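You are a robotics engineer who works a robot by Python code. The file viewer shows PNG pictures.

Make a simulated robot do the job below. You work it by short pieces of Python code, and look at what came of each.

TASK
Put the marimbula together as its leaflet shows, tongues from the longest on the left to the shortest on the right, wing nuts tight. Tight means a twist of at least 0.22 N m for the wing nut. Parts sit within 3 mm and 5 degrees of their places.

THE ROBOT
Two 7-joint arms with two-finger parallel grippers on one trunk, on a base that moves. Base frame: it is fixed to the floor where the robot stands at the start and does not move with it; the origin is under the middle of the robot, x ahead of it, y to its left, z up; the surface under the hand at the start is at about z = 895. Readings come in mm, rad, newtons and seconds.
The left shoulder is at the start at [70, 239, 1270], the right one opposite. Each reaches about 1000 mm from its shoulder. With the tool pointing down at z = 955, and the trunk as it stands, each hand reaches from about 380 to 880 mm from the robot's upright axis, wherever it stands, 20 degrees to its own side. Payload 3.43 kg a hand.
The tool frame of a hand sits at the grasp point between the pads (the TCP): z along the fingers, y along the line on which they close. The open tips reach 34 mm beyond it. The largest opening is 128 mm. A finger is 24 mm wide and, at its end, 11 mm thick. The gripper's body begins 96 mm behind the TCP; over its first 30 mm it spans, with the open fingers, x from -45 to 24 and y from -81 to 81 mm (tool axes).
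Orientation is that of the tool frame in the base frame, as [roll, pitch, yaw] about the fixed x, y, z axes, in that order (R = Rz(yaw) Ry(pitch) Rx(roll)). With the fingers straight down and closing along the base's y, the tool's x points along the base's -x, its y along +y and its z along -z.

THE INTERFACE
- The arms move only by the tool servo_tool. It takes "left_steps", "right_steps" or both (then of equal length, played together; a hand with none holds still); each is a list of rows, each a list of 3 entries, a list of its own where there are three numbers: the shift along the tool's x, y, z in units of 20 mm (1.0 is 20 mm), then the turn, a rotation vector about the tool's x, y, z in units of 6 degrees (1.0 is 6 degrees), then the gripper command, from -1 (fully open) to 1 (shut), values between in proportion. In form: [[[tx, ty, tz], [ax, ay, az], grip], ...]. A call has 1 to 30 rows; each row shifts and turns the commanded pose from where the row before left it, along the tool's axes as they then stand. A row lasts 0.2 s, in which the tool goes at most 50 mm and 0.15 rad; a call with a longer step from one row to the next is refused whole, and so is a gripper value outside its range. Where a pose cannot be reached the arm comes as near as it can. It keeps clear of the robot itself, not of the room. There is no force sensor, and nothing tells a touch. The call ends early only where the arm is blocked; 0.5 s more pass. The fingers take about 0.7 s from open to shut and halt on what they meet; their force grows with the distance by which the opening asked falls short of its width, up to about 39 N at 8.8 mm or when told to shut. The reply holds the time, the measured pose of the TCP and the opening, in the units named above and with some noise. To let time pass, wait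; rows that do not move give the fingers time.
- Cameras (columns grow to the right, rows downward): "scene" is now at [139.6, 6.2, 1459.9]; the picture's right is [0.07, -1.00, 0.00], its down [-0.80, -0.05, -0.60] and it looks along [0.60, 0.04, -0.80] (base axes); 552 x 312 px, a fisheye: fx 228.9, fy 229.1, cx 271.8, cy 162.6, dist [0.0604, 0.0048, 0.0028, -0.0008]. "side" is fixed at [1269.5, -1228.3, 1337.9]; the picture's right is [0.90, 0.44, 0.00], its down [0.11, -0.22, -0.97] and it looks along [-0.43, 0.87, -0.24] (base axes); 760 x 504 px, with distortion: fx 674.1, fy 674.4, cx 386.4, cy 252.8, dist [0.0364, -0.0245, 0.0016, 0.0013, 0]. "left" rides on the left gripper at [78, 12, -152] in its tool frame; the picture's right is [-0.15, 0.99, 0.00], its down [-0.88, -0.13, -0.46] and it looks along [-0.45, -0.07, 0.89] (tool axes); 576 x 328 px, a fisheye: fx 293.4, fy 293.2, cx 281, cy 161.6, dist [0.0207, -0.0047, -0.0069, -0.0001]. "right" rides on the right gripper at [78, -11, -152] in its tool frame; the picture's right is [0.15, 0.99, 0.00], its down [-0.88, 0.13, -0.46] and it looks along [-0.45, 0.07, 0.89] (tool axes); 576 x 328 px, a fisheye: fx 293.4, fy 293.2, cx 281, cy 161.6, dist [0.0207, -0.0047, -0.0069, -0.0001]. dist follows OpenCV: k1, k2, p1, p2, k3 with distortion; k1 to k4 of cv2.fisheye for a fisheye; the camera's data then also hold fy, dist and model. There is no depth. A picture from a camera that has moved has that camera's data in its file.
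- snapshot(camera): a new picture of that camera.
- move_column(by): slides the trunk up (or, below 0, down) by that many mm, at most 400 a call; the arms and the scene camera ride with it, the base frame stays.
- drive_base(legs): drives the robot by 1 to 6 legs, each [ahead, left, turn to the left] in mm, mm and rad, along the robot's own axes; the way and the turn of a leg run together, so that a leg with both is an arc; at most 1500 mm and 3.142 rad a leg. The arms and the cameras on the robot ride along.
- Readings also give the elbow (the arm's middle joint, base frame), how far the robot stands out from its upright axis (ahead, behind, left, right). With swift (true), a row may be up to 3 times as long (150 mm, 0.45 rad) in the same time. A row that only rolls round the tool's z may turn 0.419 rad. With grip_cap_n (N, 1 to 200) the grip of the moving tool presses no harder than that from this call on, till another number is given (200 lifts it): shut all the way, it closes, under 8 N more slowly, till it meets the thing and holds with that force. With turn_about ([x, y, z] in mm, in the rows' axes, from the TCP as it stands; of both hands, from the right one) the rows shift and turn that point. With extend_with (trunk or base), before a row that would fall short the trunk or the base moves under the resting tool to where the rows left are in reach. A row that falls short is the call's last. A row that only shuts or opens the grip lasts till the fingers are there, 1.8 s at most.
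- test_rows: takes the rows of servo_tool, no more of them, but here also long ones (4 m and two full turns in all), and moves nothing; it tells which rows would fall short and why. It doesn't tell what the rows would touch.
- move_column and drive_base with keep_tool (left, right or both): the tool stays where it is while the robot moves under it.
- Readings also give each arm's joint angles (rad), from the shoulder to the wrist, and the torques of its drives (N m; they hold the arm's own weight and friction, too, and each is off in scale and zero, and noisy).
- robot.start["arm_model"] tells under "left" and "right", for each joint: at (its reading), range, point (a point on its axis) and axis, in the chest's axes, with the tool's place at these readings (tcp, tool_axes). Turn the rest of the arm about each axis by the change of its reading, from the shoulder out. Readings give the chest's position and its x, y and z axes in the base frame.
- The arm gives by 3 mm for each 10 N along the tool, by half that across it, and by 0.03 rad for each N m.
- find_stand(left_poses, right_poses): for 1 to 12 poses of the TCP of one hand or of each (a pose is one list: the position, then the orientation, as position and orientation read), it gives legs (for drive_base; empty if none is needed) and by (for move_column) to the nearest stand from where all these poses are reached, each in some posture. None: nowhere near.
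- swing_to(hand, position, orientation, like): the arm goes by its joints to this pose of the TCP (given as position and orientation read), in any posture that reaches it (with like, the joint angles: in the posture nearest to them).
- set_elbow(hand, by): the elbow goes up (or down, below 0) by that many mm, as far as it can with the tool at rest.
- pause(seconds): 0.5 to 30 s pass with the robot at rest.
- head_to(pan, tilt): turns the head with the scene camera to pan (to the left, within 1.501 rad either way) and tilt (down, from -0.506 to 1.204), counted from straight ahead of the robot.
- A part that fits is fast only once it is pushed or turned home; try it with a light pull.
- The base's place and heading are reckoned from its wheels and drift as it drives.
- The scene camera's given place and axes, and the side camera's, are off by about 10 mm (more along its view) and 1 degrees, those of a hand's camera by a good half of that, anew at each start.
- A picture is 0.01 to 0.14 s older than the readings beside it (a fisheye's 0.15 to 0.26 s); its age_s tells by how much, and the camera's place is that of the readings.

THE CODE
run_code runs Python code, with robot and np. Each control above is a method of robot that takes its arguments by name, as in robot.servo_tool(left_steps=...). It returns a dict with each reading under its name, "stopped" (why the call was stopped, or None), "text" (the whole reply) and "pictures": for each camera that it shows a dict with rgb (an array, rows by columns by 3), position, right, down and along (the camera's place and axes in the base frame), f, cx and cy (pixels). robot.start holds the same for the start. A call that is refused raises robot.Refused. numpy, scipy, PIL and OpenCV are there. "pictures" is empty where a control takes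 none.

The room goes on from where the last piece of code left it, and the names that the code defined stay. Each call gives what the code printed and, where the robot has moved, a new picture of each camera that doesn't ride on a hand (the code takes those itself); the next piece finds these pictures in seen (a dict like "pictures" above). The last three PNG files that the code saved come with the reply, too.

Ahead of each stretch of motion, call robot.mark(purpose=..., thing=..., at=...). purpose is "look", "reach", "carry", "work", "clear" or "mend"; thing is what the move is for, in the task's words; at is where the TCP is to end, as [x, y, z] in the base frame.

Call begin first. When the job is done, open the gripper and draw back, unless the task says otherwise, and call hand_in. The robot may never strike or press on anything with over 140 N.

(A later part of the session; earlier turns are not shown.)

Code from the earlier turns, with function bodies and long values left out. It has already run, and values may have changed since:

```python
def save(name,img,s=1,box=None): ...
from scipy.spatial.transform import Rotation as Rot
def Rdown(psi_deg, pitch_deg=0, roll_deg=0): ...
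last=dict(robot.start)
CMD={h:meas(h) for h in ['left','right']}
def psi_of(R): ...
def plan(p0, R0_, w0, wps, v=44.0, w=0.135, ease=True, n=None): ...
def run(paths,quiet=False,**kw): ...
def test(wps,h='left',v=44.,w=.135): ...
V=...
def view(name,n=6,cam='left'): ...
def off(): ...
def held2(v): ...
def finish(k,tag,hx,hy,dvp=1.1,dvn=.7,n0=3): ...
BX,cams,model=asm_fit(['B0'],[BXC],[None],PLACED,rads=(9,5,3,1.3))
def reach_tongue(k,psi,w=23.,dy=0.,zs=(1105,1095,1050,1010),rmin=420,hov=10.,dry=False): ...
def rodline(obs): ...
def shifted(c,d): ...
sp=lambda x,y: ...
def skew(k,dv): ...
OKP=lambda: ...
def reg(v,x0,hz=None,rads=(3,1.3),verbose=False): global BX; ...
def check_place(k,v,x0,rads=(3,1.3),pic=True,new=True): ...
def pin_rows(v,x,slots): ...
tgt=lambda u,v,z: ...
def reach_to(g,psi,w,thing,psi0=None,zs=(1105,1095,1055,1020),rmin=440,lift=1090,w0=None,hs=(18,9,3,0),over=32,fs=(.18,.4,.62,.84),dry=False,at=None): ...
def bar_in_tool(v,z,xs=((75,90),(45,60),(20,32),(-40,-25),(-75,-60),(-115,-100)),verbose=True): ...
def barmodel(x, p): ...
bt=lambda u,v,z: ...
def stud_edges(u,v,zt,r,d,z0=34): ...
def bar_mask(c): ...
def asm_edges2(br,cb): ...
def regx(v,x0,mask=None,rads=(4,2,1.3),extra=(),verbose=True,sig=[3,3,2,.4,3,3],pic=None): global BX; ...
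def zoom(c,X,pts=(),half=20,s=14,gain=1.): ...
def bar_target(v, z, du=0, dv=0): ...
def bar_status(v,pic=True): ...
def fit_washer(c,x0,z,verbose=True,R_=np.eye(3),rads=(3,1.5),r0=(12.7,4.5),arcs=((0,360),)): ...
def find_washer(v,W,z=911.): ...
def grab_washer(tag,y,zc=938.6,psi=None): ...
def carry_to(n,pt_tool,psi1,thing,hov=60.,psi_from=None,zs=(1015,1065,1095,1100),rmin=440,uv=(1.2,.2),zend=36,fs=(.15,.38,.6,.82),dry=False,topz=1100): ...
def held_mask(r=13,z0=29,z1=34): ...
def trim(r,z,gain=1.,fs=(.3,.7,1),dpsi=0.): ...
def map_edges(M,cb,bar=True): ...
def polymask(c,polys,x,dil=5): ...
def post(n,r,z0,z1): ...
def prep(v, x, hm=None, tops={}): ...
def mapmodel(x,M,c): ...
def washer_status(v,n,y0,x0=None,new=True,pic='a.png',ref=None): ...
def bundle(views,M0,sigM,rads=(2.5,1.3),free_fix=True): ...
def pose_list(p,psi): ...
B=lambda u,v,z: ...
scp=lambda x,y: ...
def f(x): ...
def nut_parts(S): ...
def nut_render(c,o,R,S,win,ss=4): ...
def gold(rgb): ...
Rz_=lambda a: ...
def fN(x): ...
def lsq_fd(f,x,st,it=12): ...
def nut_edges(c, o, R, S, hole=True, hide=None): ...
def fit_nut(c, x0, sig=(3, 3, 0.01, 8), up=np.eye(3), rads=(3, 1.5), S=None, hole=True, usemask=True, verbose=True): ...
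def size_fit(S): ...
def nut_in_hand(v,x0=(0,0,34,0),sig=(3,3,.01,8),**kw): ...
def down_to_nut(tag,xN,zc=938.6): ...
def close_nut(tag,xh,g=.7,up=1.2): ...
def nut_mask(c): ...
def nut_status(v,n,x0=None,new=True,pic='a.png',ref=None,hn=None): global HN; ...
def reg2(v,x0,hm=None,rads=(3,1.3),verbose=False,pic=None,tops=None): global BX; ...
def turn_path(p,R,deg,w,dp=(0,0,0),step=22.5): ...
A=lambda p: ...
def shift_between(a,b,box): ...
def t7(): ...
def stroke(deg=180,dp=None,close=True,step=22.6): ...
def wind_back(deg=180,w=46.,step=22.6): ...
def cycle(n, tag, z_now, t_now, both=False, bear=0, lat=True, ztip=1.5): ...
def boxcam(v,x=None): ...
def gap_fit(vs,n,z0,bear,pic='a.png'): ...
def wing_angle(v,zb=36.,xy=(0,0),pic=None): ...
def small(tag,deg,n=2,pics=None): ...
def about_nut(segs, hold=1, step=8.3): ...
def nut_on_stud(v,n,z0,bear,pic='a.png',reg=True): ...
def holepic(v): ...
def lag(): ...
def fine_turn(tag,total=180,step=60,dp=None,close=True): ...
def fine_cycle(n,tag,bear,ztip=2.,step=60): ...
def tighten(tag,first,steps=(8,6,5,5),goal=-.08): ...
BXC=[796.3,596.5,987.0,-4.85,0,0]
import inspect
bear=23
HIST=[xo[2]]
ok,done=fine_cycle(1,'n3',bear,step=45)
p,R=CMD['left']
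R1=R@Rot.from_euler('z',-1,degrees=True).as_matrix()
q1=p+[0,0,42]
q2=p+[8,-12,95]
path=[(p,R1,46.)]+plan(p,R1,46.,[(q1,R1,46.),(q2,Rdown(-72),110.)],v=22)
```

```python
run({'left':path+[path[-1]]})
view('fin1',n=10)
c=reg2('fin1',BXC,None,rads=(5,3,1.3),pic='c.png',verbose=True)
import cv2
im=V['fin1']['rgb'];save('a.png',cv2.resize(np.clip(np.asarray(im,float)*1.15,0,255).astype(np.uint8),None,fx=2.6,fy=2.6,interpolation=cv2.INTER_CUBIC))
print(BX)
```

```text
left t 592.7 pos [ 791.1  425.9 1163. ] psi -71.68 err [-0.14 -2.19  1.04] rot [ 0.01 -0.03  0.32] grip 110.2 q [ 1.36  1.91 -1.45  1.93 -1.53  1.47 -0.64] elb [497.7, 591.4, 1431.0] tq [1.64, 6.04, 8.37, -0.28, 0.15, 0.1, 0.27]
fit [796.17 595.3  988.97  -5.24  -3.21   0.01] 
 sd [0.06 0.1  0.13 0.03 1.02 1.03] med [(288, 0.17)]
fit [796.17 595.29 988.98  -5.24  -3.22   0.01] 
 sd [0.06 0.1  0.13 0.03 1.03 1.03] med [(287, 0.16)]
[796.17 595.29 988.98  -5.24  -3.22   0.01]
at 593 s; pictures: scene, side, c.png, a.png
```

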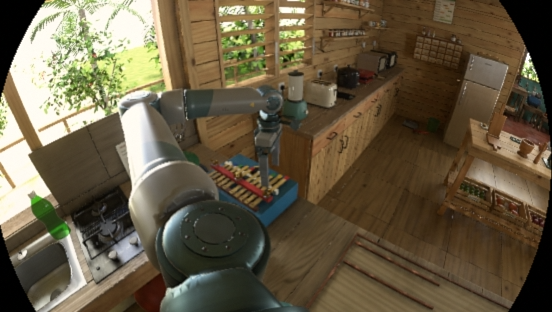

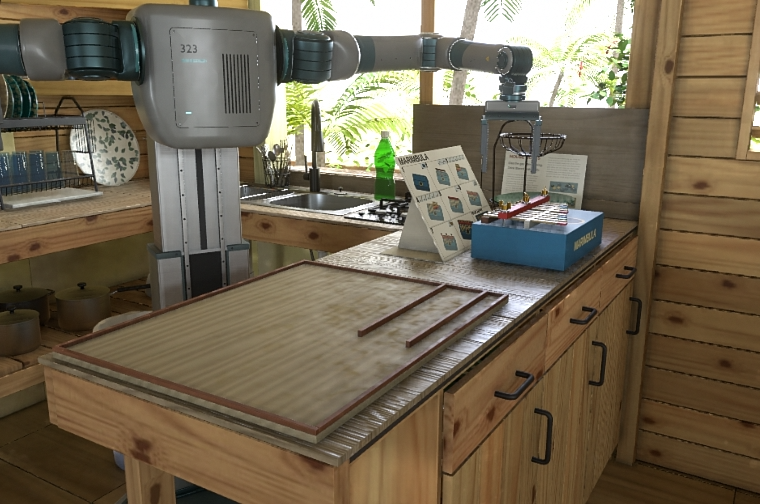

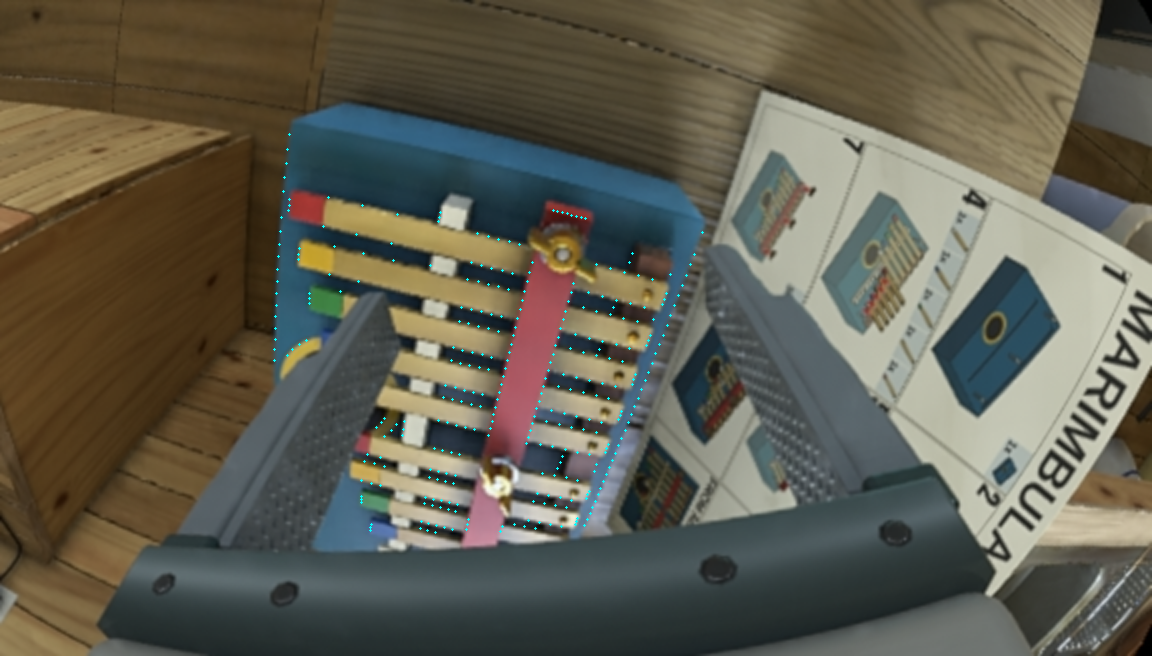

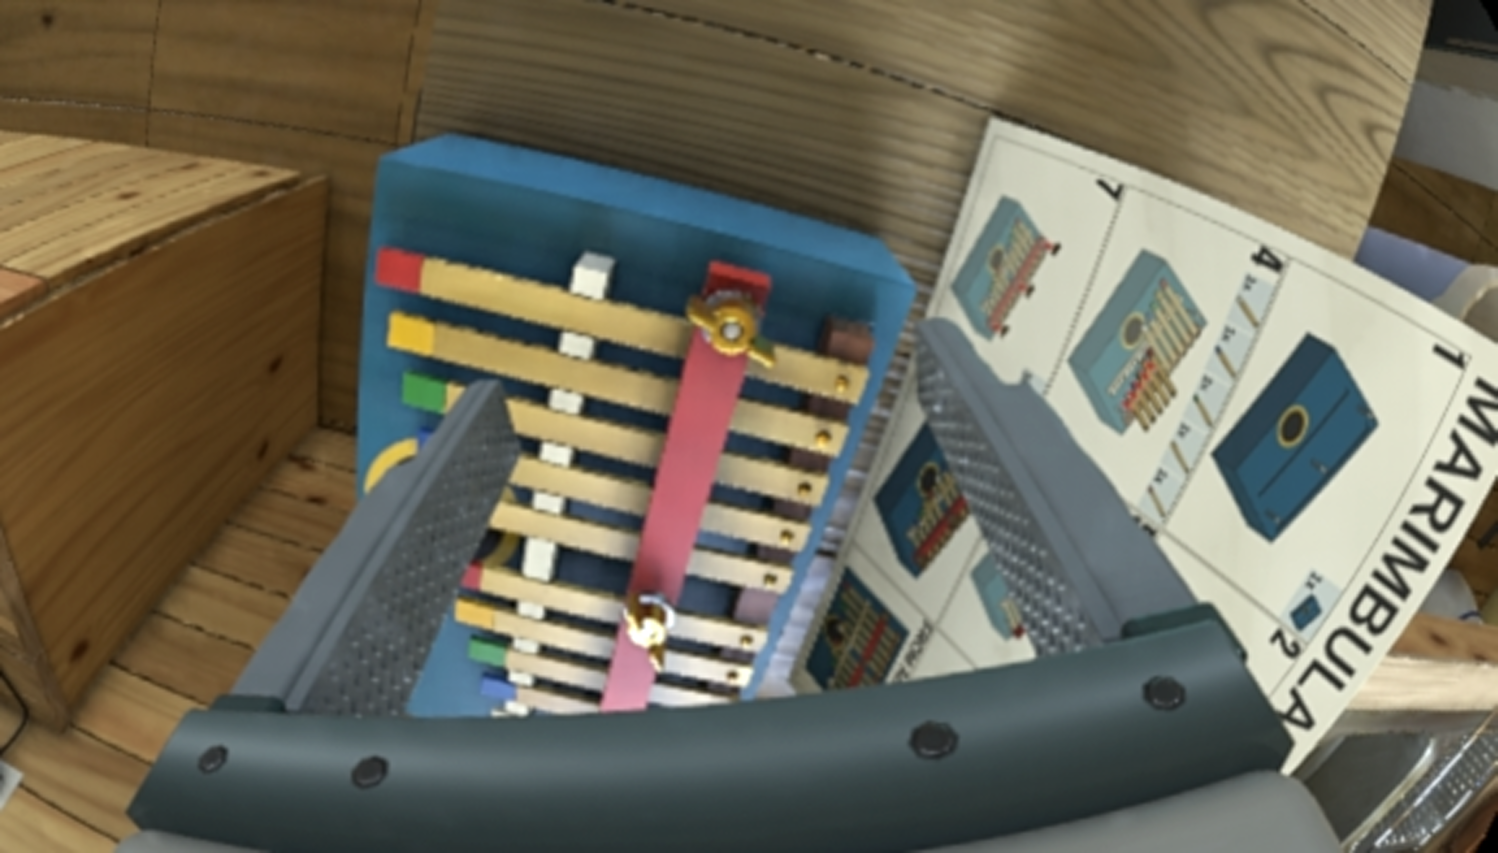

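```python
p,R=CMD['left'];q=np.array([760.,270.,1195.])
path=plan(p,R,110.,[(q,R,128.)],v=36)
robot.mark(purpose='clear',thing='marimbula',at=[float(a) for a in q])
run({'left':path})
def avg(cam,n=10):
    ims=[]
    for i in range(n):
        r=robot.snapshot(camera=cam);ims.append(np.asarray(r['pictures'][cam]['rgb'],float))
    return np.mean(ims,0)
S=avg('scene');D=avg('side')
save('a.png',cv2.resize(np.clip(S[140:240,185:315]*1.25,0,255).astype(np.uint8),None,fx=9,fy=9,interpolation=cv2.INTER_CUBIC))
save('b.png',cv2.resize(np.clip(D[170:285,455:620]*1.2,0,255).astype(np.uint8),None,fx=8,fy=8,interpolation=cv2.INTER_CUBIC))
print(last['left_grip_width'],last['right_grip_width'])
```

```text
left t 594.7 pos [ 760.4  267.3 1195.4] psi -71.73 err [ 0.4 -2.7  0.4] rot [0.26 0.3  0.27] grip 127.1 q [ 1.34  1.7  -1.27  2.21 -1.5   1.61 -0.15] elb [577.1, 553.1, 1421.4] tq [5.6, 6.3, 7.73, -0.68, 0.19, -0.09, 0.46]
127.1 128.1
at 595 s; pictures: scene, side, a.png, b.png
```

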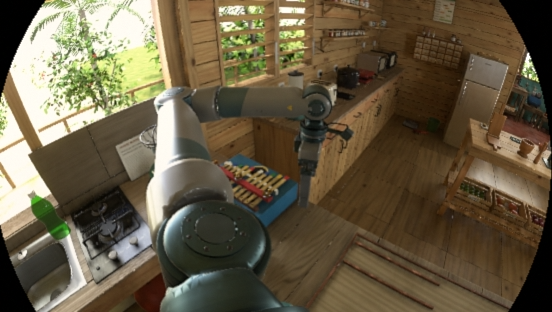

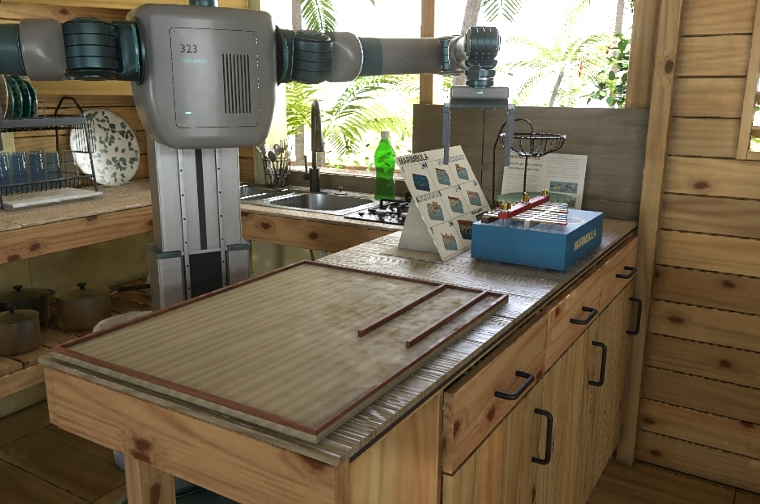

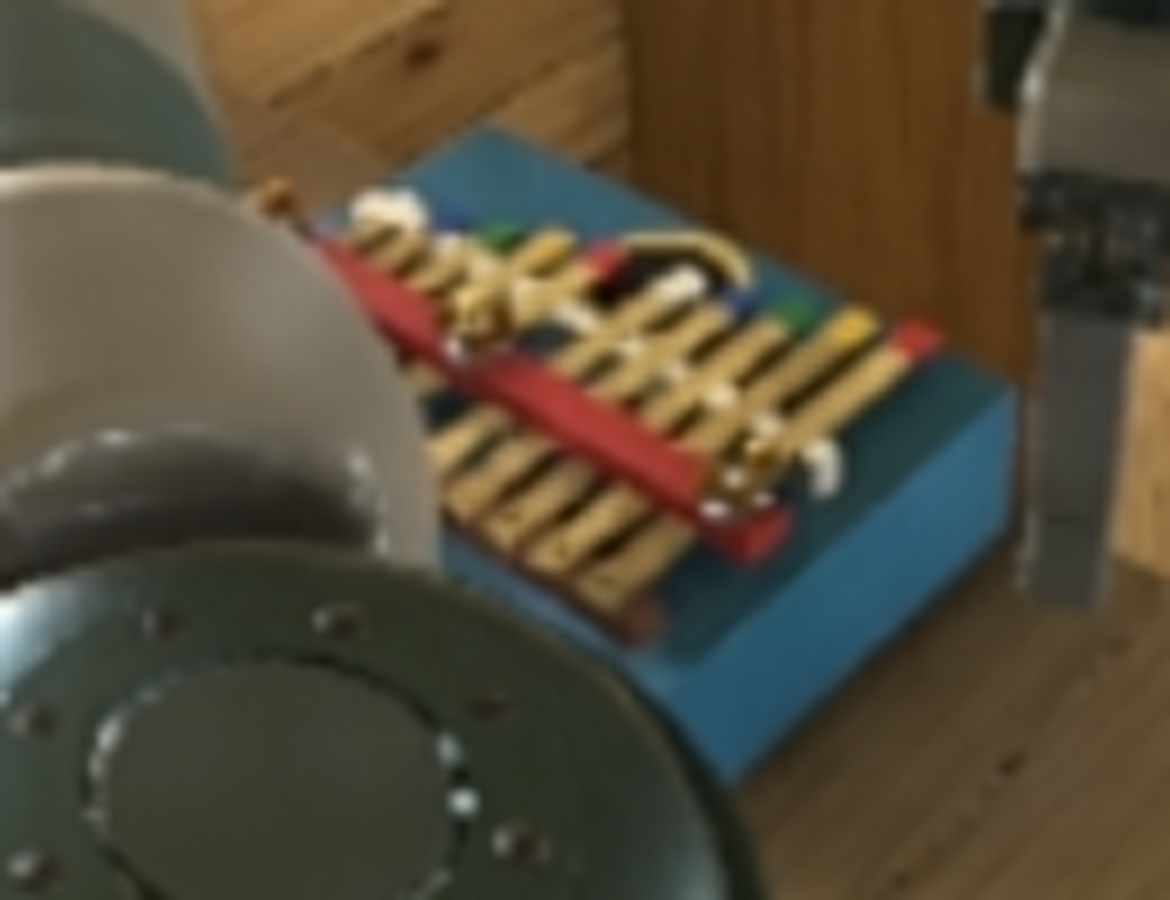

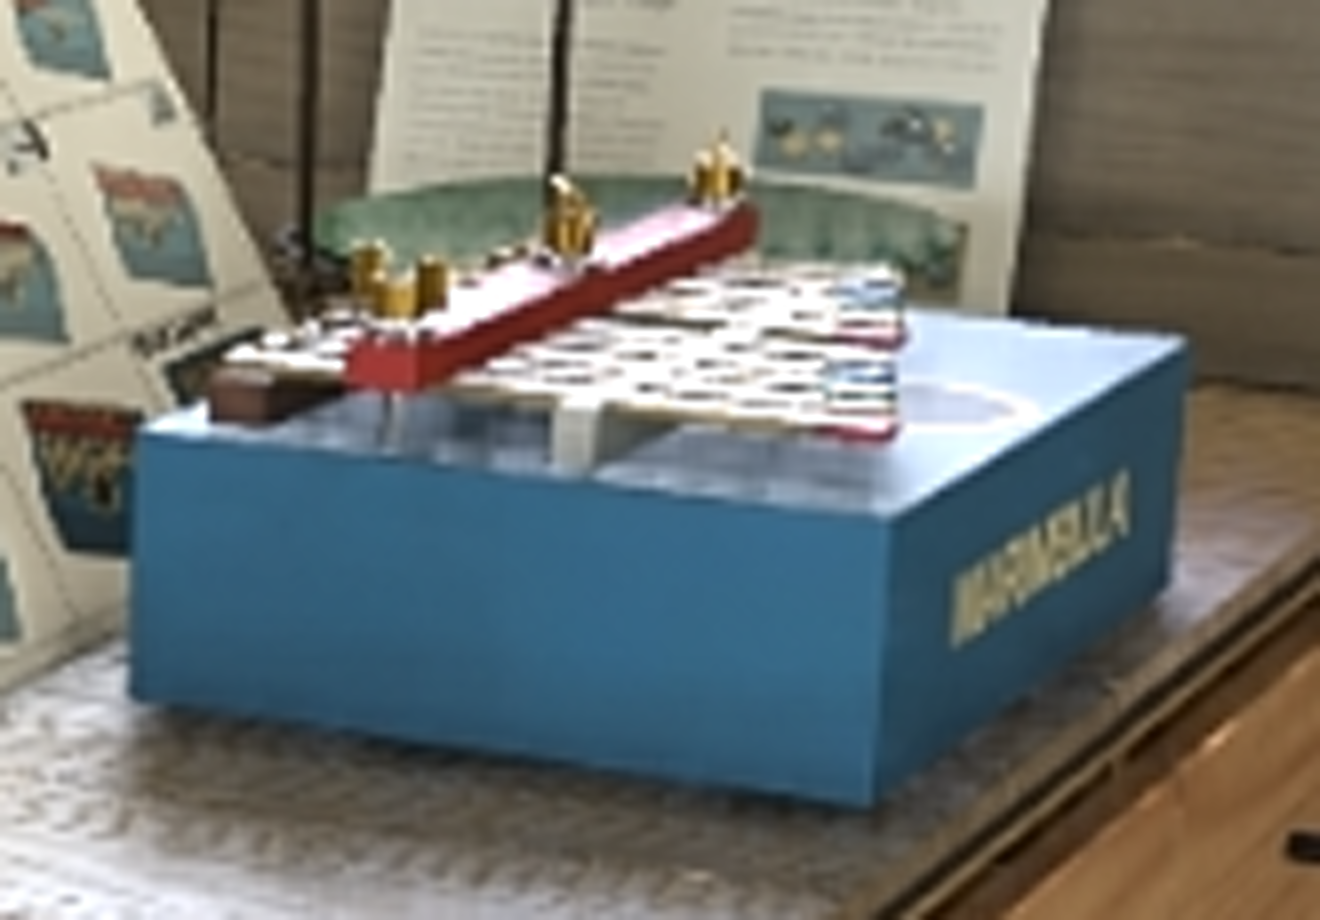

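Request:
hand_in()

```text
Handed in.
```

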